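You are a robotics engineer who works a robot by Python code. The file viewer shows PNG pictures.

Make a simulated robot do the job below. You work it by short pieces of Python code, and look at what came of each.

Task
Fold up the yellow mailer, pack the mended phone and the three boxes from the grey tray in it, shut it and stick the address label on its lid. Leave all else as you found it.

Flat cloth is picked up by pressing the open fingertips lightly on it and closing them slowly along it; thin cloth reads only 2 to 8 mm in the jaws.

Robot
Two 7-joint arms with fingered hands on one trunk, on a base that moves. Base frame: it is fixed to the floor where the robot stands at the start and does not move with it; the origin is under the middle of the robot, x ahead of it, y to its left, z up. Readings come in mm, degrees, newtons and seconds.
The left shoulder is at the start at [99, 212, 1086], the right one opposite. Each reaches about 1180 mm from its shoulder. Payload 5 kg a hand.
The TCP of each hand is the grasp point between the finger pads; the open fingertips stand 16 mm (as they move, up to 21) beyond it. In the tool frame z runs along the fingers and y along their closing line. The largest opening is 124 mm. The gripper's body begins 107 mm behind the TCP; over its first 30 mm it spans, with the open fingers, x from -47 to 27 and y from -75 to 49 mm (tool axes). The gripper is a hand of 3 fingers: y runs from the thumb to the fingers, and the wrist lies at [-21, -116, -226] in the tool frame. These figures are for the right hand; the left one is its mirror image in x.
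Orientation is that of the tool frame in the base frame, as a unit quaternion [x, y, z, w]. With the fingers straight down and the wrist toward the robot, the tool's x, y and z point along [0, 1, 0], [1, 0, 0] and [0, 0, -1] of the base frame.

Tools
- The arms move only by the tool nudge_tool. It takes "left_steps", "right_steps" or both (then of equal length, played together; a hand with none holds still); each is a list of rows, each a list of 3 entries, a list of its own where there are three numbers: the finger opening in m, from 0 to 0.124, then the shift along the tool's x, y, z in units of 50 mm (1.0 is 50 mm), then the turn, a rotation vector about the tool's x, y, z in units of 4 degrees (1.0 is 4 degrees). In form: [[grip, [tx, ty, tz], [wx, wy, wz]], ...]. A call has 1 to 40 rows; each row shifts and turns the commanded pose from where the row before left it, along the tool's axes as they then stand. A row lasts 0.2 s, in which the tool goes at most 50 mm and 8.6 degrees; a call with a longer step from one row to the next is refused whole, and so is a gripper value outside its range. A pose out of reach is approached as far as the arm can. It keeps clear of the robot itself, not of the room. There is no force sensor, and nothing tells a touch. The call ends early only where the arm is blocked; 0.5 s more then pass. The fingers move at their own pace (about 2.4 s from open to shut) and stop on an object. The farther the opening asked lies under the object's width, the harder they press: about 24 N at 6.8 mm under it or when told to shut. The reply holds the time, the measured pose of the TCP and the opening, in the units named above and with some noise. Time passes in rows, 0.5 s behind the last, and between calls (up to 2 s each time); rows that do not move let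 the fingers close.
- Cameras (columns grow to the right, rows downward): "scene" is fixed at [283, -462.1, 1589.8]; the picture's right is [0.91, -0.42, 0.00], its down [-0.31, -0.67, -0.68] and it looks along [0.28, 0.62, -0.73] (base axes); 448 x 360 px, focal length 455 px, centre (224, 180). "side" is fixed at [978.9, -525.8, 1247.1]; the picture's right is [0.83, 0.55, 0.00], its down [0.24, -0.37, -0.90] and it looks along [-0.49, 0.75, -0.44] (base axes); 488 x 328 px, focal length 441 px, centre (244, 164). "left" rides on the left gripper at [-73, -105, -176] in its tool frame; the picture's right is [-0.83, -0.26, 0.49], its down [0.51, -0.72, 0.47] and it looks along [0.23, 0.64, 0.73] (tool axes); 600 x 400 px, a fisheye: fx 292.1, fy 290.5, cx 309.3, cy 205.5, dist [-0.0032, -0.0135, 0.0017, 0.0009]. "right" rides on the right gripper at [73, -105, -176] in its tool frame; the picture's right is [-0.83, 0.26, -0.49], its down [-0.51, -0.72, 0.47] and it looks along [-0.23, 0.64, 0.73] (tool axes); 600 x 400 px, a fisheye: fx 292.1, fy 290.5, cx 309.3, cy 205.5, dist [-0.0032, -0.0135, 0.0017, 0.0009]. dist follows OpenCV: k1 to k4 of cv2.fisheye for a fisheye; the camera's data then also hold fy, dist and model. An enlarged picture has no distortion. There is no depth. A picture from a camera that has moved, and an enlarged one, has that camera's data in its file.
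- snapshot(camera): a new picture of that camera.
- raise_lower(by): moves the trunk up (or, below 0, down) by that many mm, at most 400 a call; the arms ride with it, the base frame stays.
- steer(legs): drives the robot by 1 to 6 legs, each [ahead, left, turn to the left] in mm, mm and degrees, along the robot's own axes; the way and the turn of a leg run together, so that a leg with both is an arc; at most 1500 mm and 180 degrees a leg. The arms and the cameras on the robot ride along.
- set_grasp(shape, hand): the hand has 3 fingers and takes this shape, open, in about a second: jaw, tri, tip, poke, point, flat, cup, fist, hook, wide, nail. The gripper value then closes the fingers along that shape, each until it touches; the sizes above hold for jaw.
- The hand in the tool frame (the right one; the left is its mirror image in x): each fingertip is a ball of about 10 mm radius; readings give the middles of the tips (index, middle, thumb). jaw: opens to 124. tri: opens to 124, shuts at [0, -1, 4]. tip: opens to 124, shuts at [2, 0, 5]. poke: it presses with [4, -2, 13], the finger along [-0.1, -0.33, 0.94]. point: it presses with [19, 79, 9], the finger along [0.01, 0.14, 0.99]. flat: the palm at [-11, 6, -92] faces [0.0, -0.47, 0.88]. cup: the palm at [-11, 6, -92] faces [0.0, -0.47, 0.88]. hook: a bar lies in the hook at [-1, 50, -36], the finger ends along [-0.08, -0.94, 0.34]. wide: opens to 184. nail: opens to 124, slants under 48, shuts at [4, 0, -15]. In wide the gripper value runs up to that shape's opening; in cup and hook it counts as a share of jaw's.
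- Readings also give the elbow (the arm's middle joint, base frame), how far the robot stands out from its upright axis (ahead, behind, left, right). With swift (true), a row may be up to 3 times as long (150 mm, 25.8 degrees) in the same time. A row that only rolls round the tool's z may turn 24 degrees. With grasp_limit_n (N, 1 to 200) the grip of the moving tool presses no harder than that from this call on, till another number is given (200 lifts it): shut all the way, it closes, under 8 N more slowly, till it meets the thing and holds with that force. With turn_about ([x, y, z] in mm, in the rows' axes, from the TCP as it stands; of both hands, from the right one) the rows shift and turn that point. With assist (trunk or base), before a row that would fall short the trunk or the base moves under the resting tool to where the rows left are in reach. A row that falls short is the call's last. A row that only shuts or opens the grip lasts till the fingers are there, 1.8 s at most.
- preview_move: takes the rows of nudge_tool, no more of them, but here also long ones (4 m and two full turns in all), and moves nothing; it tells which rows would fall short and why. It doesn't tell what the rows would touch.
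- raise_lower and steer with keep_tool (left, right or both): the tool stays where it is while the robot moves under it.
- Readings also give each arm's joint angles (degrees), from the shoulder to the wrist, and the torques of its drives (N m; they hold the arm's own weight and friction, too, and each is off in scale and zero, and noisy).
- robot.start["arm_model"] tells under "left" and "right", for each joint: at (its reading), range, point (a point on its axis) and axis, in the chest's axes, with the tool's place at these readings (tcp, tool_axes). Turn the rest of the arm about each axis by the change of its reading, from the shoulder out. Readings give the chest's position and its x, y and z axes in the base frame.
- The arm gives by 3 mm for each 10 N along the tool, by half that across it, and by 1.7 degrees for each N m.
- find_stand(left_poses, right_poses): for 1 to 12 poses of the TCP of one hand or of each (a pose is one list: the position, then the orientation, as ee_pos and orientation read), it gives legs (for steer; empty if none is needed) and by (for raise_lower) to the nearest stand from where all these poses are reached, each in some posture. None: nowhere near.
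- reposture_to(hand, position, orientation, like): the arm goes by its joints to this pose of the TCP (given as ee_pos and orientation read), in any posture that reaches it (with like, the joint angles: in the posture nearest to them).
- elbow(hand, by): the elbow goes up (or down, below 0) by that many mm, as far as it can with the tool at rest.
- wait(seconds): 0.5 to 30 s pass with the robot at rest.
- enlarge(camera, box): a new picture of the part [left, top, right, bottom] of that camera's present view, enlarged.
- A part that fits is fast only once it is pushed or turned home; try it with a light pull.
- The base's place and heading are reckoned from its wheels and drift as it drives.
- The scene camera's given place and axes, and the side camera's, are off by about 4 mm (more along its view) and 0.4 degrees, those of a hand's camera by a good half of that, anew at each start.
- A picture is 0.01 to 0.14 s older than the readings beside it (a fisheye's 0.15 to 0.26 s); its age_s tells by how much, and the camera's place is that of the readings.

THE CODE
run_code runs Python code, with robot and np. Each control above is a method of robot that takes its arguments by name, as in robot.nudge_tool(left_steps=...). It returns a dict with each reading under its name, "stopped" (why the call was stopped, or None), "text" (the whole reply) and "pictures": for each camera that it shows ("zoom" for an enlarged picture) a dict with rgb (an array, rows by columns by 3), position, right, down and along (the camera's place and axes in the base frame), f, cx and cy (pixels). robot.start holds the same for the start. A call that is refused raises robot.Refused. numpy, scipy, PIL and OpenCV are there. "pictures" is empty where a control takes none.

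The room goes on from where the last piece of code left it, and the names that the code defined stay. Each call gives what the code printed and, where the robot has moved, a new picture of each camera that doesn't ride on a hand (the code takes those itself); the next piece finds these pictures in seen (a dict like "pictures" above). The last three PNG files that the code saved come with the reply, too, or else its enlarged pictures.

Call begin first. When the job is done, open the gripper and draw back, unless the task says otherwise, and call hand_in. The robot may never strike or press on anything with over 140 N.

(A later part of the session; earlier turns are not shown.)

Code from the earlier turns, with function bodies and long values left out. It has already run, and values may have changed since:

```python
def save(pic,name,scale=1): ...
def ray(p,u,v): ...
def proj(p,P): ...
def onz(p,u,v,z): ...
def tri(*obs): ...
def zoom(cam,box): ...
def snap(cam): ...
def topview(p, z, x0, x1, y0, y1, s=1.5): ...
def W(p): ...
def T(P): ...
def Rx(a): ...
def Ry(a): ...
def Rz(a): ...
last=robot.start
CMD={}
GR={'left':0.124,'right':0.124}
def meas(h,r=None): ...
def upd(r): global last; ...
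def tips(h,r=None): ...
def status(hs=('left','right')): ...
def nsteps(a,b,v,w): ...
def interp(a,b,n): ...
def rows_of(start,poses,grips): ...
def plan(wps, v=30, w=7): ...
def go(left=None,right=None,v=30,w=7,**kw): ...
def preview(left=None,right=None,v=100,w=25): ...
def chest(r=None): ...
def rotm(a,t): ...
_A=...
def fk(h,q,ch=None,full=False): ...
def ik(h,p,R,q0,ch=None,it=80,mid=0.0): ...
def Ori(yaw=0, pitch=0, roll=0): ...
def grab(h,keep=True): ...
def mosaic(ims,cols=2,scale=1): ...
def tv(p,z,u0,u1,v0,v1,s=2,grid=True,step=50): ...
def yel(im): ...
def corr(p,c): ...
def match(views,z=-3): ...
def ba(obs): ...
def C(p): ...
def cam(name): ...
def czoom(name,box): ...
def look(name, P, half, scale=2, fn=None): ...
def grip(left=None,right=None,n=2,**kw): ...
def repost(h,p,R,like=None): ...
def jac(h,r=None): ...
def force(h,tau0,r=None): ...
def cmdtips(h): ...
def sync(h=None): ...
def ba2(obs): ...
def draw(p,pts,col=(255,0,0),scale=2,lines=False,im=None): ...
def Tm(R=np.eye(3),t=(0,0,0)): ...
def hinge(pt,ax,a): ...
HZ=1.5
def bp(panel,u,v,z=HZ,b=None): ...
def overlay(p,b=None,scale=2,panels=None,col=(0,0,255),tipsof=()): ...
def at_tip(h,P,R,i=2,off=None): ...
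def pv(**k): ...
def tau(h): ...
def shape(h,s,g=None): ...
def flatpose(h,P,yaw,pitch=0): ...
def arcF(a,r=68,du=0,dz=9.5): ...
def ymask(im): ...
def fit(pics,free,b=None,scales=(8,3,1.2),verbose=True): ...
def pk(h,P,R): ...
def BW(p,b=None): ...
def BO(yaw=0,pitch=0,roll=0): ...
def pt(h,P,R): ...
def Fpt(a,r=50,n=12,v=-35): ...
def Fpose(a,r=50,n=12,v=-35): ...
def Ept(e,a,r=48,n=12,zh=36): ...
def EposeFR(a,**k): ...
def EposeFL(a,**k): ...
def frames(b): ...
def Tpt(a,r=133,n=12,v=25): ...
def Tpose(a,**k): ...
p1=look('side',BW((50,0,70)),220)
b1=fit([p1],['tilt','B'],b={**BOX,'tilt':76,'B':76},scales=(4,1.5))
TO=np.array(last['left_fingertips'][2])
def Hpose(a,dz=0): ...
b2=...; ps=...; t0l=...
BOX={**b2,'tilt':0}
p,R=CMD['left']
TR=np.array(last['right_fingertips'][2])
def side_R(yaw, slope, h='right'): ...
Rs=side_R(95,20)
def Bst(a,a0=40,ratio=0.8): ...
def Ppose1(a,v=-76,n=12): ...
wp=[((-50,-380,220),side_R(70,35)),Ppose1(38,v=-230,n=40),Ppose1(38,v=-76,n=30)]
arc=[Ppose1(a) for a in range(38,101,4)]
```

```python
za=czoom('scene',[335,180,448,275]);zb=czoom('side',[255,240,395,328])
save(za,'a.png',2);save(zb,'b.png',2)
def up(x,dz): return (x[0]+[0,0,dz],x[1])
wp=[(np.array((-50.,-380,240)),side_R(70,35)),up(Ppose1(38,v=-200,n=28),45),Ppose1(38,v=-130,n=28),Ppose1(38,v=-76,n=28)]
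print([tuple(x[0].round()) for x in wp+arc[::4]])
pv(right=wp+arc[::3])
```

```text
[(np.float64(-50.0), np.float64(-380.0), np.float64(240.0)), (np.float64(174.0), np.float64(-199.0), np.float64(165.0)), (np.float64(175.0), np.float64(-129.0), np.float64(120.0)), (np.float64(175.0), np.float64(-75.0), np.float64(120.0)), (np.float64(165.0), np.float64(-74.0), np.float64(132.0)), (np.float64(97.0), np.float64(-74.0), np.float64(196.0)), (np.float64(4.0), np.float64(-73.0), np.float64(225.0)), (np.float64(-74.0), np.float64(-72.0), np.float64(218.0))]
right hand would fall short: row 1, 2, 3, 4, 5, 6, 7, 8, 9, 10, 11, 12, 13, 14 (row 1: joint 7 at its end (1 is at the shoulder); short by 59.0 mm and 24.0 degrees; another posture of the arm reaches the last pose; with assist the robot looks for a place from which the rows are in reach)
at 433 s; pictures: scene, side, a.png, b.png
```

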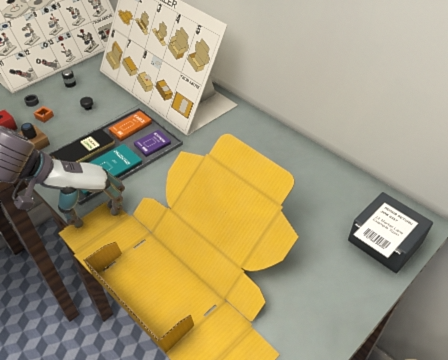

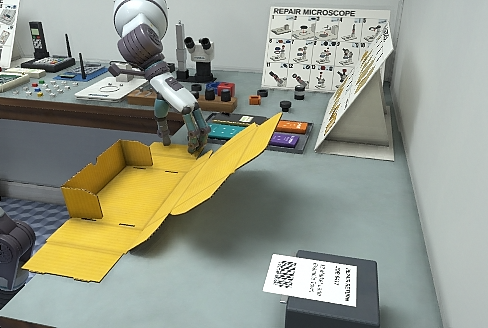

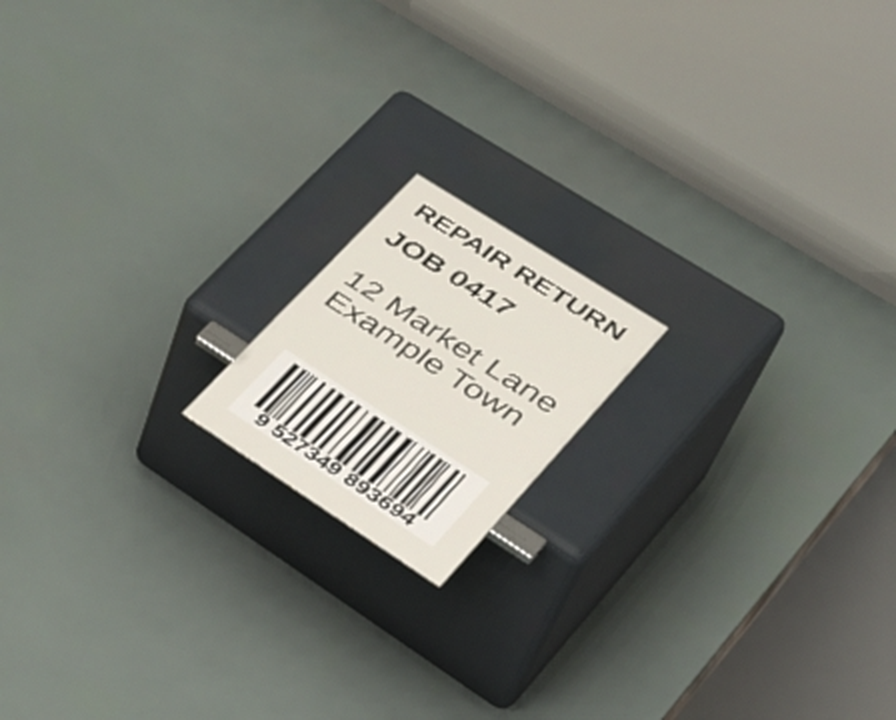

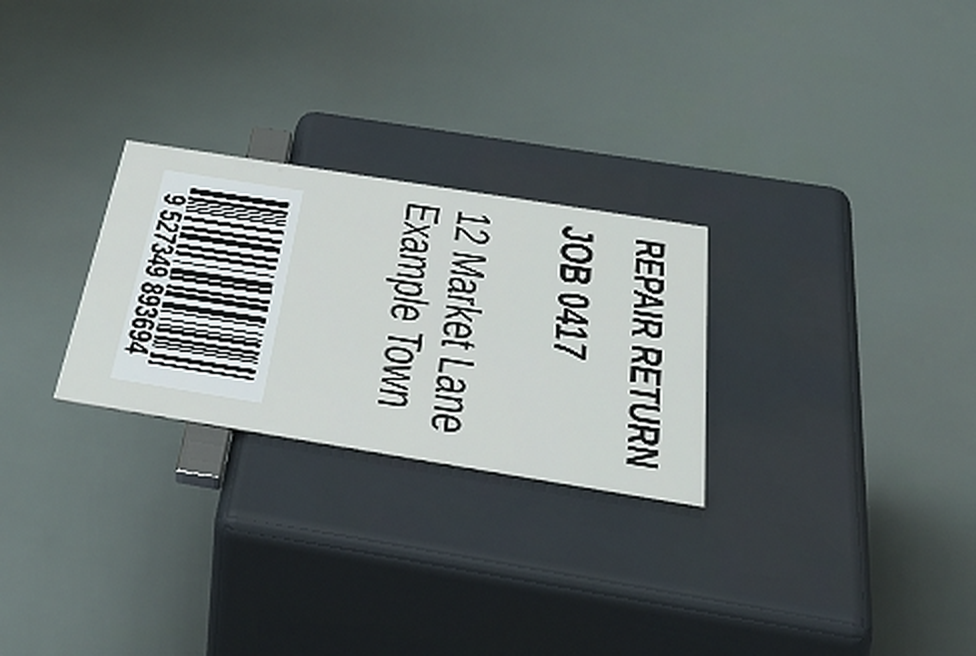

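```python
LAB=[]
for a,b in (((181,414),(126,140)),((441,587),(53,398)),((668,327),(705,507)),((416,174),(708,226))):
    X,e=tri((za,a[0]/2,a[1]/2),(zb,b[0]/2,b[1]/2));LAB.append(T(X));print(T(X),e)
status()
rng=np.random.default_rng(0)
def postures(h,poses,n=40,ch=None,show=6):
    rg=_A[h][5];out=[]
    for i in range(n):
        q=rng.uniform(rg[:,0]*0.8,rg[:,1]*0.8);q[:4]=np.array([70,60,-60,110])+rng.normal(0,20,4)
        qs=[];ok=True
        for k,(p,R) in enumerate(poses):
            q,e,er=ik(h,np.array(p,float),R,q,ch,it=60 if k==0 else 30,mid=0.15)
            if e>1.5 or er>0.5: ok=False;break
            qs.append(q)
        if ok:
            qs=np.array(qs);m=np.minimum(qs-rg[:,0],rg[:,1]-qs).min();out.append((m,qs))
    out.sort(key=lambda x:-x[0]);seen_=[]
    for m,qs in out:
        if any(np.abs(qs[0]-s).max()<25 for s in seen_): continue
        seen_.append(qs[0]);print('margin',round(m),qs[0].round(),qs[-1].round(),'elbow',fk(h,qs[0],ch,True)[2][3].round(),fk(h,qs[-1],ch,True)[2][3].round())
        if len(seen_)>=show: break
    return seen_
def Ppose2(a,v=-82,n=12): return at_tip('right',bp('lid',162,v,HZ-n,Bst(a,60,0.2)),Rs,off=TR)
sol=postures('right',wp+arc[::4]+[Ppose2(a) for a in (60,90,120,142)],n=20)
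```

```text
[ 184.31 -221.32   76.58] [0.4, 0.4]
[ 184.5  -297.84   77.4 ] [0.4, 0.4]
[ 298.77 -297.38   77.25] [0.2, 0.2]
[ 298.59 -221.28   76.93] [0.3, 0.3]
left pos [-126.06  230.54   17.5 ] err [ 0.84 -0.63  7.71] rerr [-0.36 -0.06 -0.18] grip 60.1 jaw
   joints [88.3, 63.9, -98.9, 125.9, 25.2, -53.1, 69.9] elbow [-422.  652.  395.]
right pos [-218.05 -369.68  130.6 ] err [-18.05  30.32 -19.4 ] rerr [ 1.58 -2.47 -2.92] grip 79.1 jaw
   joints [-17.0, 127.3, -31.8, 125.3, -91.6, -59.3, 172.3] elbow [-437. -576.  693.]
margin 25 [ 79.  92. -76. 115. 102.  -9.  46.] [ 23.  33. -13. 107.  90. -43.  18.] elbow [-621. -663.  500.] [-603. -440.   97.]
margin 25 [ 52.  93. -51. 115. 105.  -7.  44.] [ 23.  32. -12. 107.  89. -44.  18.] elbow [-617. -662.  510.] [-605. -432.   92.]
margin 0 [  66.   93.  -64.  115.  -77.    8. -135.] [  24.   37.  -16.  107.  -88.   39. -162.] elbow [-619. -663.  504.] [-597. -462.  113.]
margin 0 [ 13. 100. -17. 115.  40.   3. 114.] [-61. 136.  26. 107.  91.  44.  66.] elbow [-590. -656.  568.] [-284. -507.  504.]
margin 0 [   8.  104.  -15.  115. -110.   -6.  -94.] [ -61.  136.   24.  107.  -88.  -45. -114.] elbow [-577. -650.  592.] [-279. -502.  508.]
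margin 0 [  7. 105. -15. 115.  75.   7.  82.] [-61. 136.  26. 107.  91.  44.  66.] elbow [-572. -648.  601.] [-284. -507.  504.]
at 433 s; pictures: none, as the robot has not moved
```

```python
def go(left=None,right=None,v=30,w=7,**kw):
    wps={h:x for h,x in (('left',left),('right',right)) if x is not None}
    out=plan(wps,v,w); n=len(next(iter(out.values()))[0])
    for s in range(0,n,40):
        args={h+'_steps':rows_of(CMD[h],out[h][0][s:s+40],out[h][1][s:s+40]) for h in out}
        r=upd(robot.nudge_tool(**args,**kw))
        for h in out: CMD[h]=out[h][0][min(n,s+40)-1]; GR[h]=out[h][1][min(n,s+40)-1]
        odd=[l for l in r['text'].split('\n') if 'short' in l or 'block' in l]
        far=[h for h in out if np.linalg.norm(meas(h)[0]-CMD[h][0])>18]
        if r.get('stopped') or odd or far:
            print('MOVE PROBLEM',odd,far);sync();status()
            raise RuntimeError('move did not finish')
    return True
sync('right')
def jpath(h,q2,n=9):
    q=np.array(last[h+'_joint angles'])
    for t in np.linspace(0,1,n):
        p,R,P,_=fk(h,q+(np.array(q2)-q)*t,full=True);print('tcp',p.round(),'wrist',P[5].round(),'elbow',P[3].round())
pA=(np.array((-100.,-420,260)),side_R(70,35))
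q2,e,er=ik('right',*pA,[65,92,-62,115,103,-8,45]);print(q2,e,er);jpath('right',q2)
```

```text
[ 78.96 100.44 -77.48 117.16 138.84 -10.12  10.  ] 0.0013357481338967436 0.0005051664986571265
tcp [-217. -368.  129.] wrist [-381. -517.  256.] elbow [-437. -575.  691.]
tcp [-165. -509.  144.] wrist [-375. -542.  283.] elbow [-495. -592.  707.]
tcp [-182. -622.  147.] wrist [-372. -561.  304.] elbow [-551. -608.  707.]
tcp [-230. -671.  128.] wrist [-369. -574.  319.] elbow [-600. -621.  693.]
tcp [-265. -653.  103.] wrist [-361. -582.  328.] elbow [-640. -633.  669.]
tcp [-263. -590.   95.] wrist [-349. -585.  335.] elbow [-668. -642.  637.]
tcp [-225. -515.  121.] wrist [-330. -583.  343.] elbow [-683. -650.  602.]
tcp [-165. -454.  181.] wrist [-305. -576.  354.] elbow [-686. -656.  567.]
tcp [-100. -420.  260.] wrist [-276. -566.  372.] elbow [-677. -660.  536.]
at 433 s; pictures: scene, side
```

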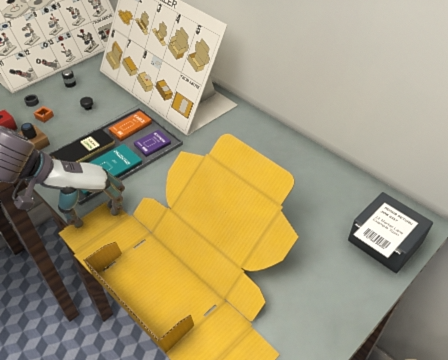

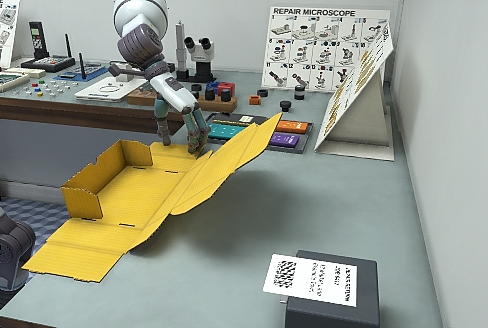

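```python
for pA in [(np.array((-120.,-450,220)),side_R(75,50)),(np.array((-160.,-520,200)),side_R(70,50))]:
    q2,e,er=ik('right',*pA,[65,92,-62,115,103,-25,25]);print(q2,e,er)
    try:
        repost('right',*pA,like=q2);break
    except robot.Refused as ex: print('refused',ex)
sync('right');status()
wp=[(np.array((20.,-330,220)),side_R(90,35)),up(Ppose1(38,v=-200,n=28),55),Ppose1(38,v=-130,n=26),Ppose1(38,v=-76,n=26)]
pv(right=wp+arc[::3])
```

```text
[ 64.99 101.69 -64.92 116.02 114.22 -15.66  23.8 ] 0.0012402615700202906 0.00045503955841684273
left pos [-126.08  230.77   17.5 ] err [ 0.81 -0.41  7.71] rerr [-0.26 -0.   -0.18] grip 60.0 jaw
   joints [89.4, 64.0, -99.5, 126.3, 25.7, -53.3, 69.8] elbow [-419.  656.  394.]
right pos [-120.46 -450.    219.8 ] err [-0.48  0.06 -0.17] rerr [-0.02  0.05 -0.05] grip 79.2 jaw
   joints [62.7, 102.1, -62.6, 116.2, 114.7, -15.3, 23.8] elbow [-663. -656.  562.]
every row is in reach
at 440 s; pictures: scene, side
```

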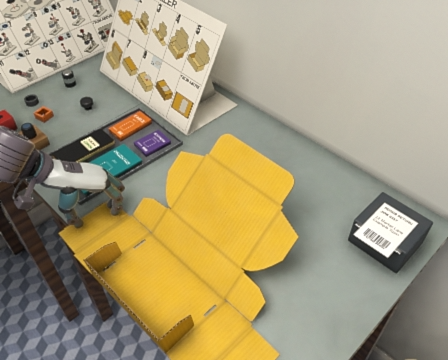

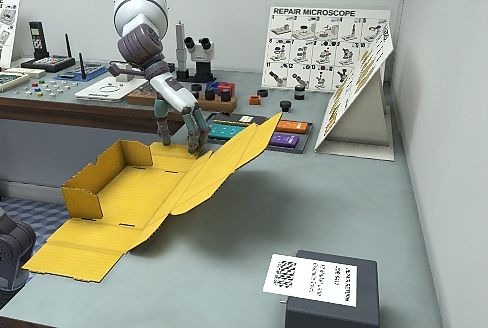

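```python
go(right=wp[:2],v=25);status(['right']);p0=cam('side')
go(right=wp[2:],v=12);status(['right'])
ps=[p0,cam('side'),cam('scene'),cam('right')]
save(mosaic([overlay(p,scale=1.4,tipsof=['right']) for p in ps]),'b.png')
```

```text
right pos [ 174.07 -198.96  174.  ] err [ 0.05 -0.39 -0.79] rerr [-0.27 -0.2   0.08] grip 79.2 jaw
   joints [74.1, 46.4, -55.8, 67.9, 137.8, -41.5, -4.1] elbow [-352. -507.  293.]
right pos [173.73 -72.7  121.5 ] err [-0.15  1.86  0.13] rerr [-0.27 -0.2   0.08] grip 79.2 jaw
   joints [72.7, 38.7, -59.8, 70.2, 133.3, -31.2, -2.2] elbow [-328. -457.  257.]
at 447 s; pictures: scene, side, b.png
```

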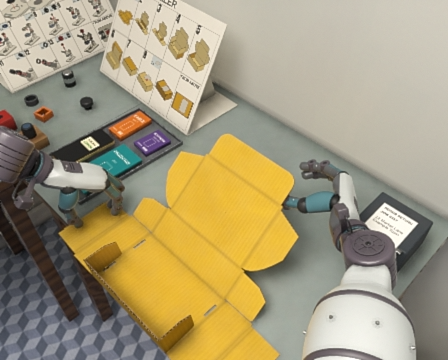

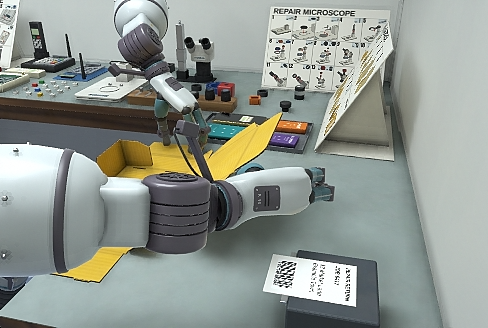

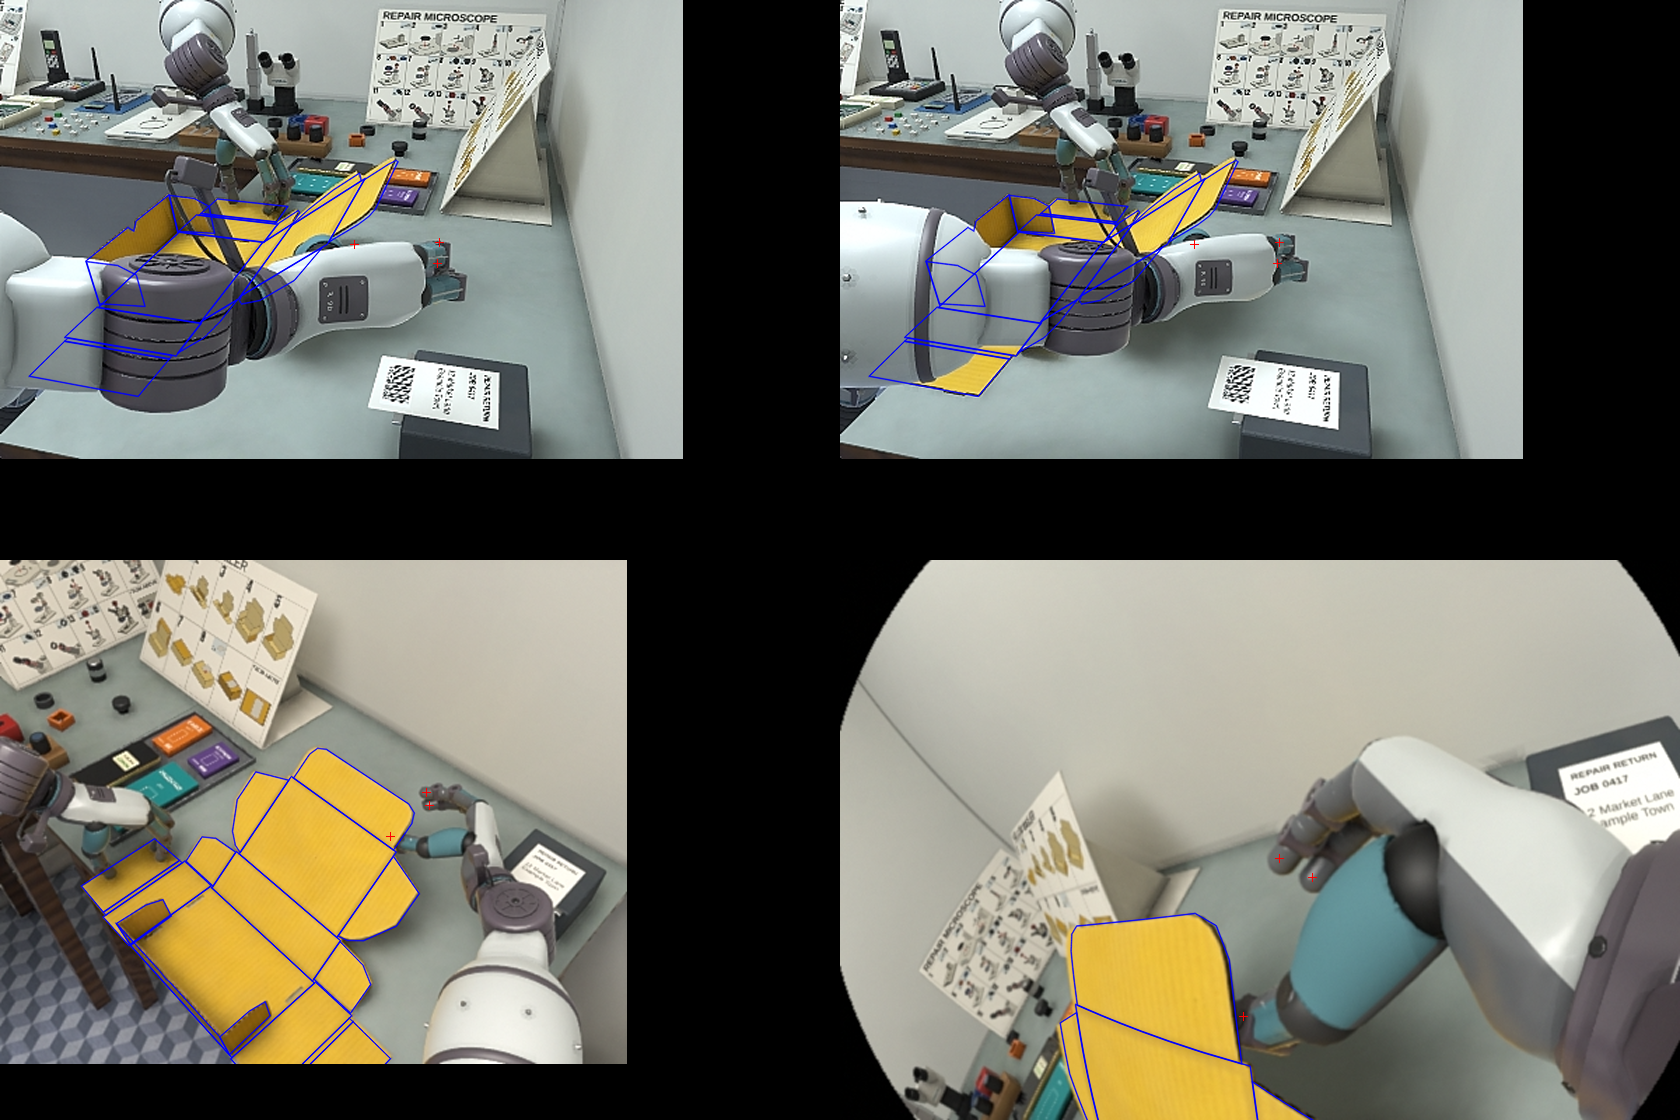

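```python
go(right=[Ppose1(38,v=-68,n=24)]+[Ppose1(a,v=-68) for a in range(38,83,4)],v=10)
ps=[cam('side'),cam('scene'),cam('right'),cam('left')];b1=fit(ps,['B','lid','tuck','u','v','yaw'],b=Bst(82),scales=(10,4,1.5))
save(mosaic([overlay(p,b1,scale=1.4,tipsof=['right']) for p in ps]),'b.png');status()
```

```text
{'B': 96.9, 'lid': 10.4, 'tuck': -1.4, 'u': -144.1, 'v': 1.6, 'yaw': -0.4} inliers 0.63
left pos [-126.52  229.86   18.6 ] err [ 0.38 -1.31  8.81] rerr [-0.05 -0.15 -0.18] grip 60.3 jaw
   joints [89.1, 63.8, -99.7, 126.0, 25.2, -53.2, 70.0] elbow [-417.  656.  399.]
right pos [-57.99 -64.12 221.2 ] err [-0.37  0.43 -0.42] rerr [ 0.16 -0.22 -0.12] grip 79.5 jaw
   joints [80.2, 66.4, -80.1, 116.8, 120.7, -5.7, 24.7] elbow [-443. -608.  385.]
at 455 s; pictures: scene, side, b.png
```

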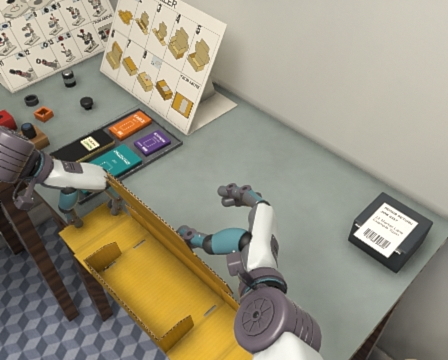

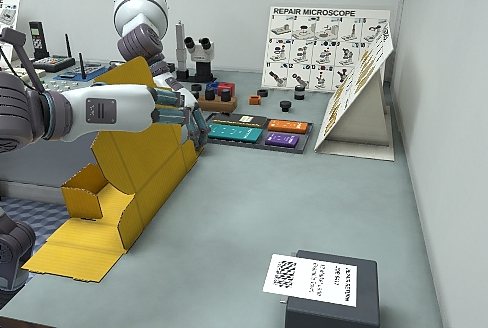

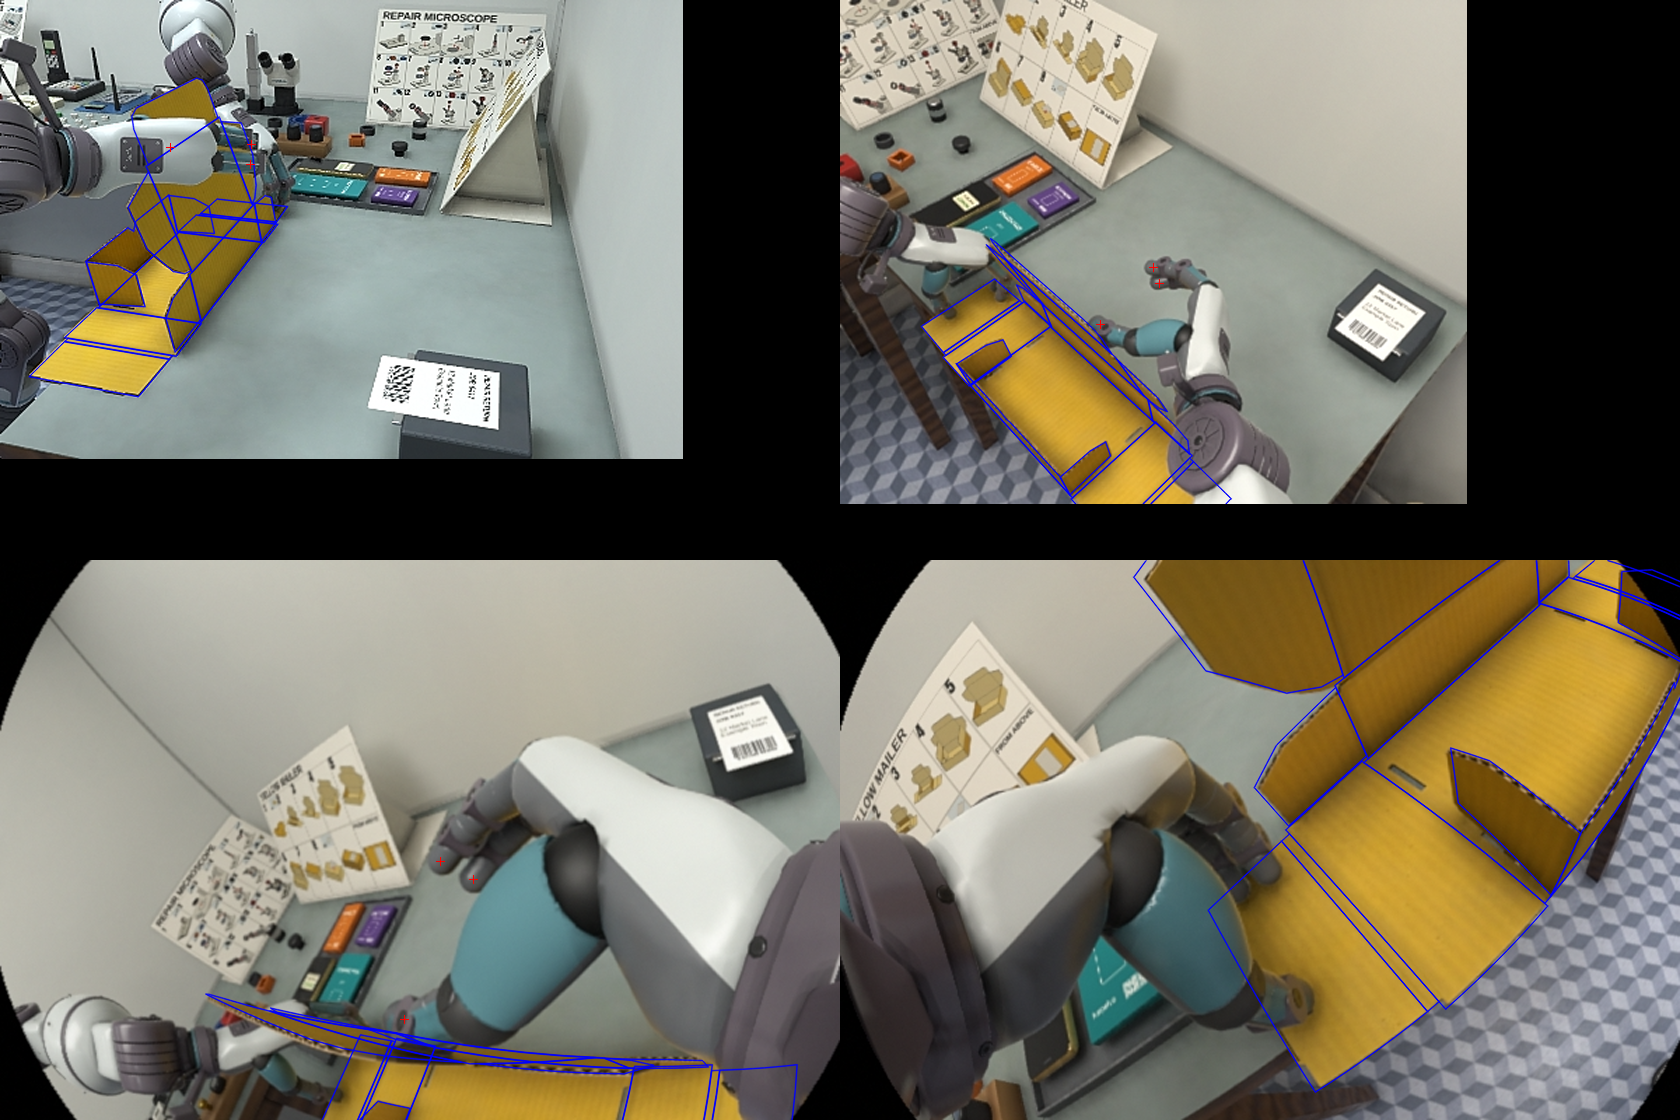

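```python
BOX.update(u=b1['u'],v=b1['v'],yaw=b1['yaw'])
def Ppose3(a,lid,v=-68,n=12,slope=20): return at_tip('right',bp('tuck',300,v,HZ-n,{**BOX,'B':a,'lid':lid,'tuck':0}),side_R(95,slope),off=TR)
arc=[Ppose3(a,np.interp(a,[97,140],[11,16]),slope=np.interp(a,[97,130],[20,40])) for a in range(100,129,4)]
if pv(right=arc):
    go(right=arc,v=8)
    ps=[cam('side'),cam('scene'),cam('right'),cam('left')];b1=fit(ps,['B','lid','tuck','u','v','yaw'],b={**BOX,'B':128,'lid':14},scales=(6,3,1.5))
    save(mosaic([overlay(p,b1,scale=1.4,tipsof=['right']) for p in ps]),'b.png');status()
```

```text
every row is in reach
{'B': 129.2, 'lid': 15.3, 'tuck': -3.9, 'u': -144.2, 'v': 0.5, 'yaw': -0.1} inliers 0.59
left pos [-126.83  229.87   19.  ] err [ 0.06 -1.3   9.21] rerr [-0.36 -0.06 -0.34] grip 60.3 jaw
   joints [89.3, 63.9, -99.6, 126.2, 25.5, -53.1, 69.8] elbow [-421.  651.  396.]
right pos [-180.49  -63.49  162.  ] err [-0.68  0.11 -0.88] rerr [ 0.04  0.15 -0.09] grip 80.9 jaw
   joints [132.6, 62.0, -147.8, 134.5, 150.3, 21.2, -7.2] elbow [-400. -596.  549.]
at 460 s; pictures: scene, side, b.png
```

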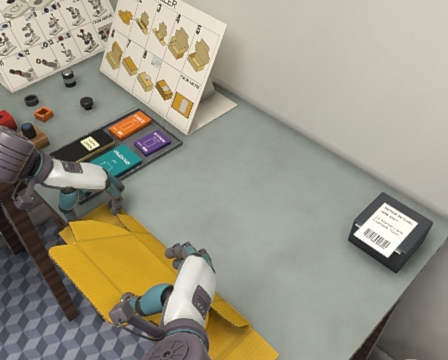

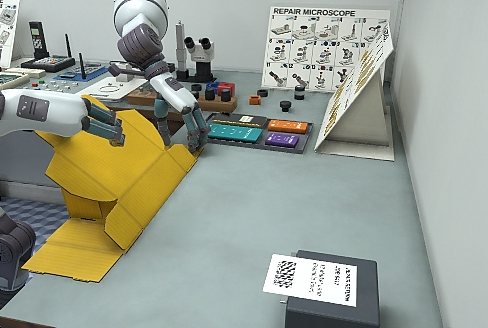

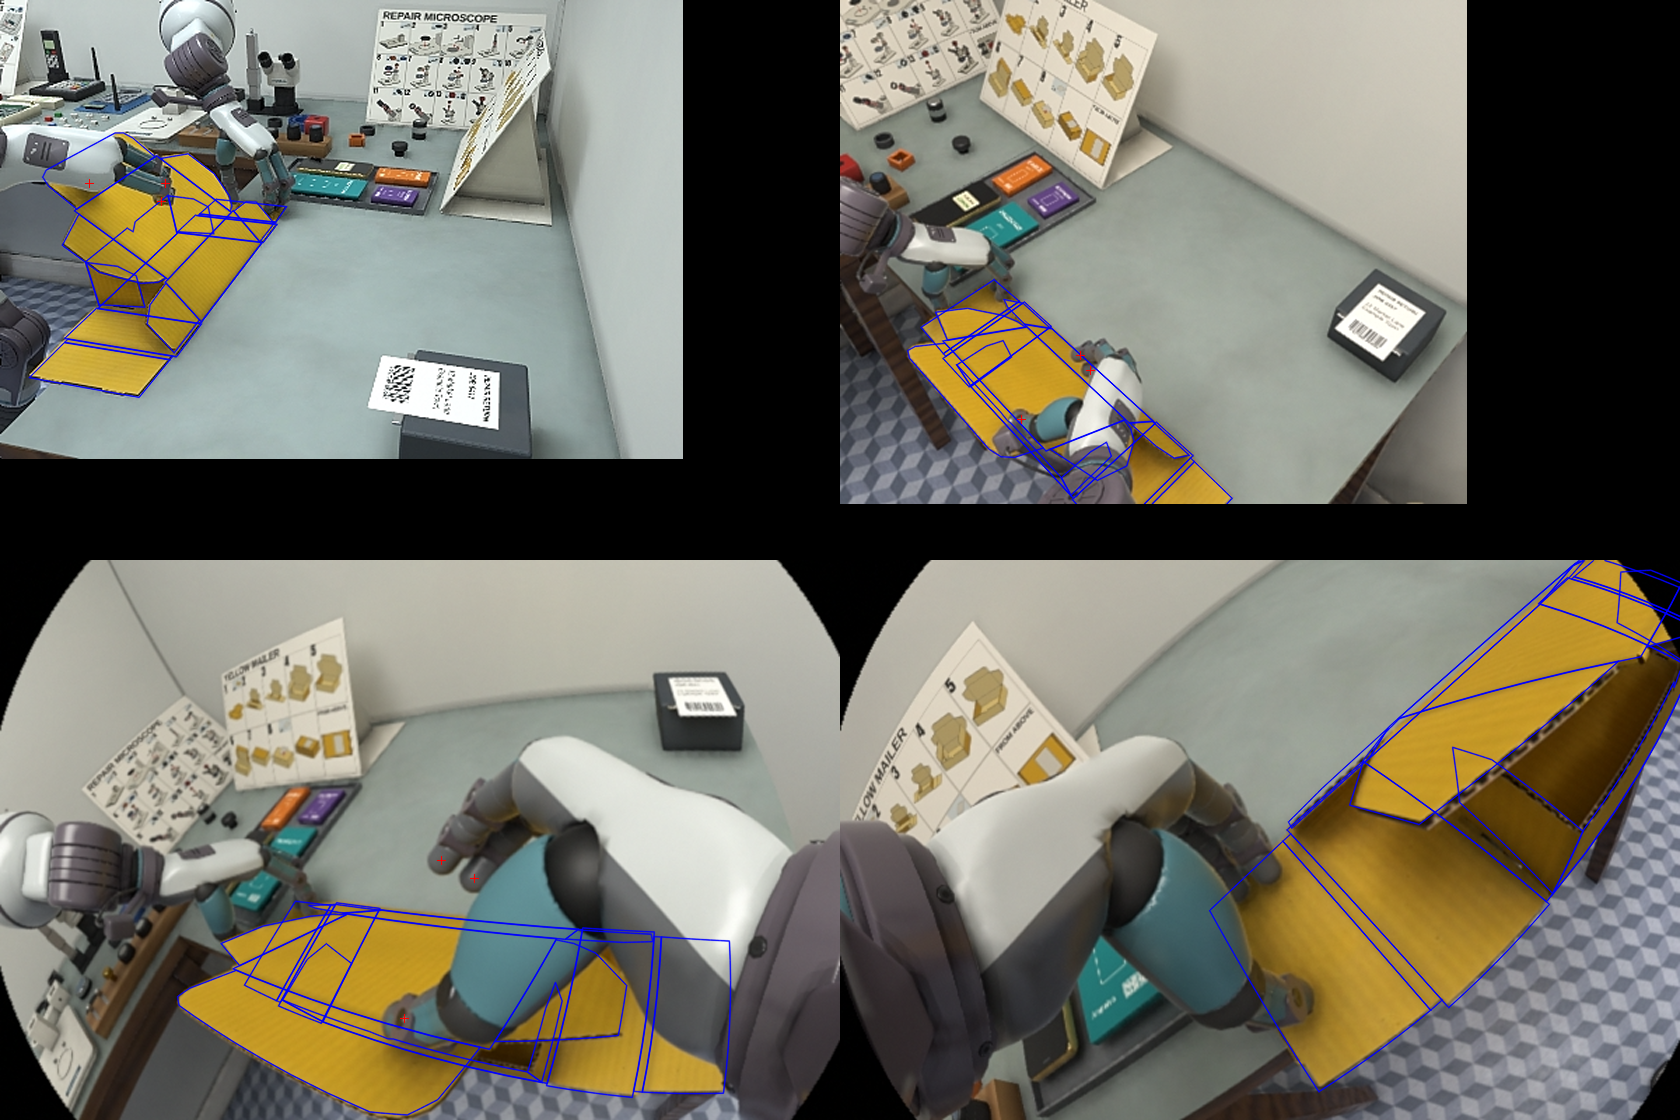

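```python
def Ppose4(a,lid,uu=300,v=-68,n=12,slope=40,yaw=95): return at_tip('right',bp('lid',uu,v,HZ-n,{**BOX,'B':a,'lid':lid,'tuck':0}),side_R(yaw,slope),off=TR)
arc=[Ppose4(131,14.5,290),Ppose4(134,15,280),Ppose4(137,15.5,272),Ppose4(139,15.5,268)]
if pv(right=arc):
    go(right=arc,v=6)
    ps=[cam('side'),cam('scene'),cam('right'),cam('left')];b1=fit(ps,['B','lid','tuck'],b={**BOX,'B':139,'lid':15},scales=(6,3,1.5))
    save(mosaic([overlay(p,b1,scale=1.4,tipsof=['right']) for p in ps]),'b.png');status()
```

```text
every row is in reach
{'B': 133.5, 'lid': 23.6, 'tuck': -17.0} inliers 0.29
left pos [-126.    230.42   18.2 ] err [ 0.9  -0.76  8.41] rerr [-0.26 -0.    0.31] grip 59.7 jaw
   joints [88.4, 63.5, -99.9, 125.5, 24.8, -53.0, 70.7] elbow [-418.  651.  399.]
right pos [-182.91  -63.14  114.5 ] err [-3.28  0.41  0.89] rerr [0.15 0.52 0.24] grip 79.3 jaw
   joints [122.1, 60.5, -143.6, 130.3, 144.9, 22.6, -5.9] elbow [-382. -589.  519.]
at 463 s; pictures: scene, side, b.png
```

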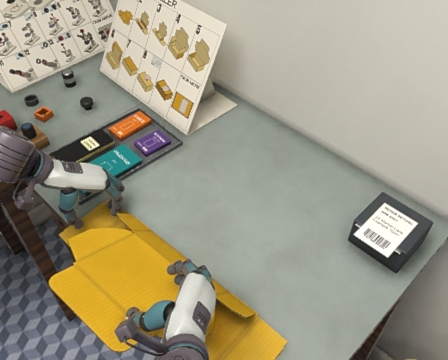

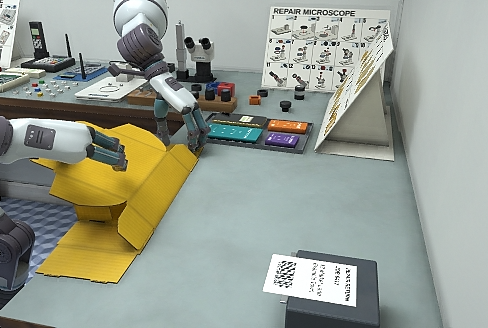

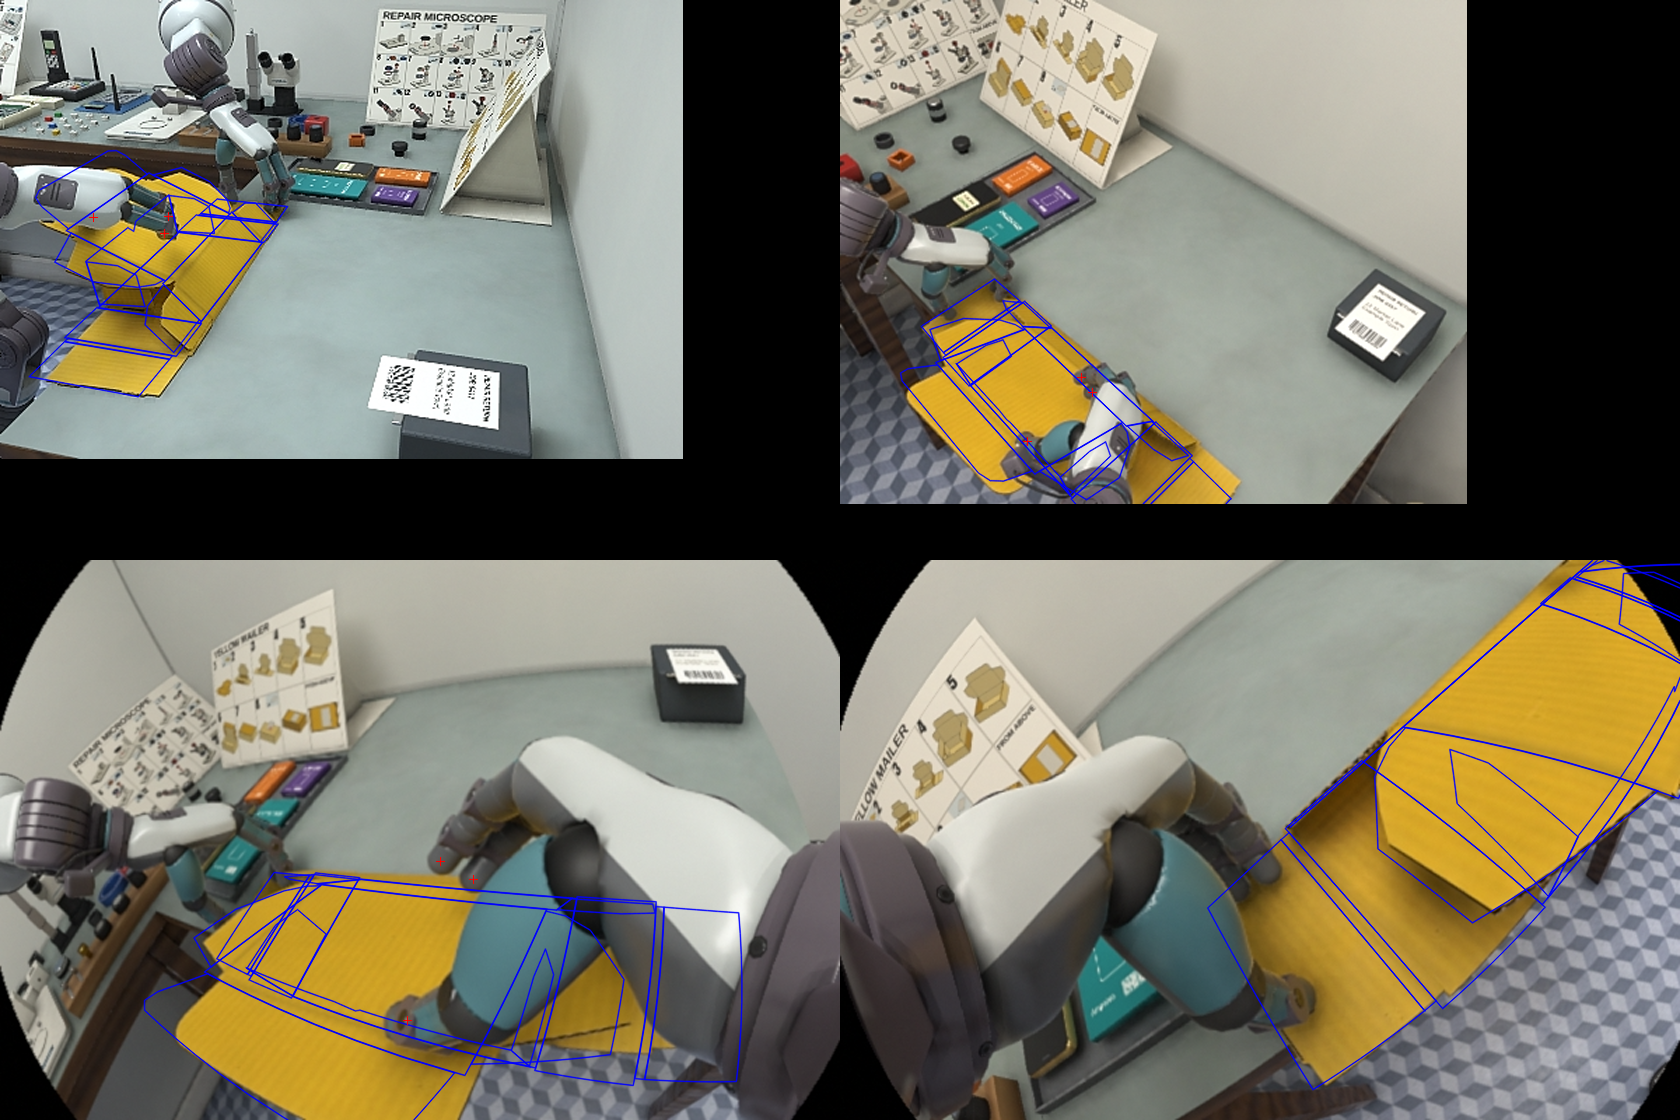

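```python
b1=fit(ps,['B','lid','tuck','u','v','yaw'],b={**BOX,'B':139,'lid':18,'yaw':2.5,'u':-134},scales=(8,3,1.5))
save(mosaic([overlay(p,b1,scale=1.4,tipsof=['right']) for p in ps]),'b.png')
```

```text
{'B': 134.4, 'lid': 25.8, 'tuck': -1.0, 'u': -132.6, 'v': -0.0, 'yaw': 2.8} inliers 0.57
at 463 s; pictures: b.png
```

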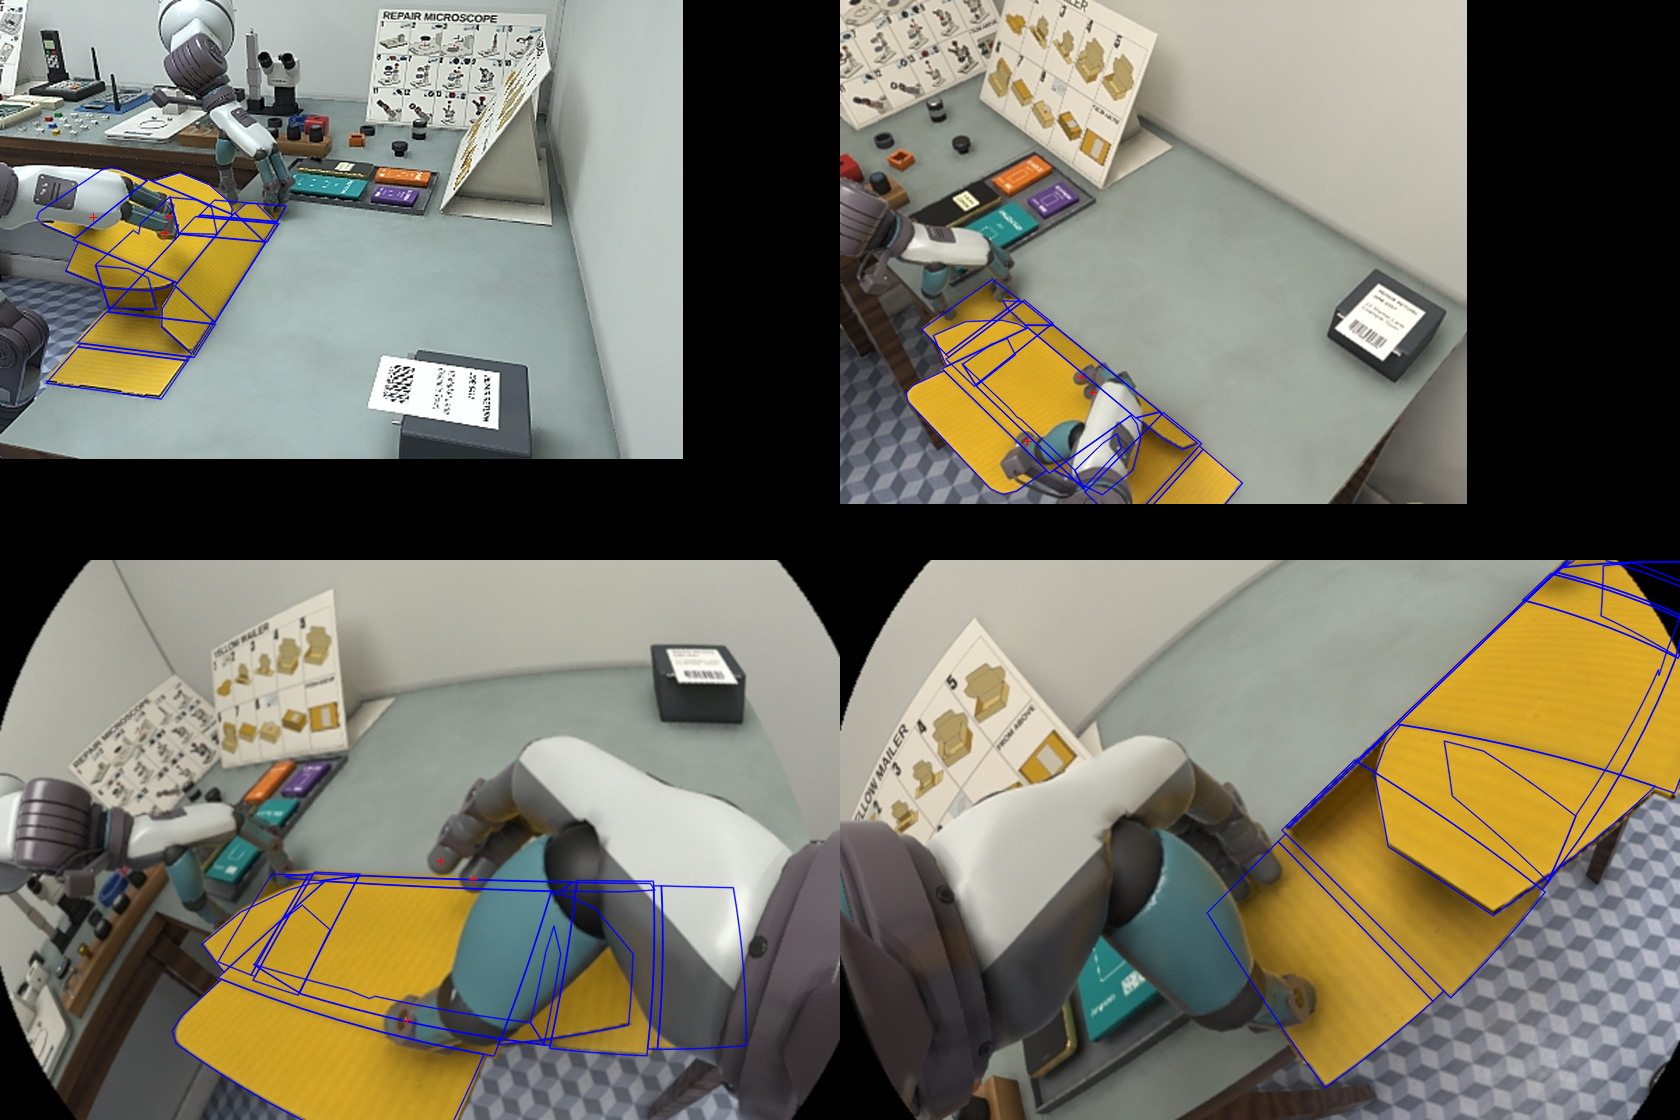

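```python
BOX.update(u=b1['u'],v=b1['v'],yaw=b1['yaw'])
arc=[Ppose4(a,l,280,slope=s) for a,l,s in ((131,22,40),(125,18,38),(115,13,35),(105,9,32),(95,5,30),(85,2,30),(75,0,30))]
if pv(right=arc):
    go(right=arc,v=10)
    ps=[cam('side'),cam('scene'),cam('right'),cam('left')];b2=fit(ps,['B','lid','tuck','u','v','yaw'],b={**BOX,'B':90,'lid':5},scales=(10,4,1.5))
    save(mosaic([overlay(p,b2,scale=1.4,tipsof=['right']) for p in ps]),'b.png');status()
```

```text
every row is in reach
{'B': 106.8, 'lid': 16.3, 'tuck': 215.8, 'u': -128.7, 'v': 3.3, 'yaw': 3.7} inliers 0.59
left pos [-127.65  228.78   18.7 ] err [-0.76 -2.39  8.91] rerr [-0.15  0.05 -0.18] grip 59.4 jaw
   joints [88.5, 63.5, -100.0, 125.6, 25.1, -52.9, 70.2] elbow [-417.  652.  398.]
right pos [ 58.48 -56.72 198.3 ] err [-1.61  2.49 -0.75] rerr [-0.17  0.05  0.22] grip 77.8 jaw
   joints [104.9, 54.8, -105.5, 100.5, 141.2, -6.6, 8.3] elbow [-339. -557.  453.]
at 470 s; pictures: scene, side, b.png
```

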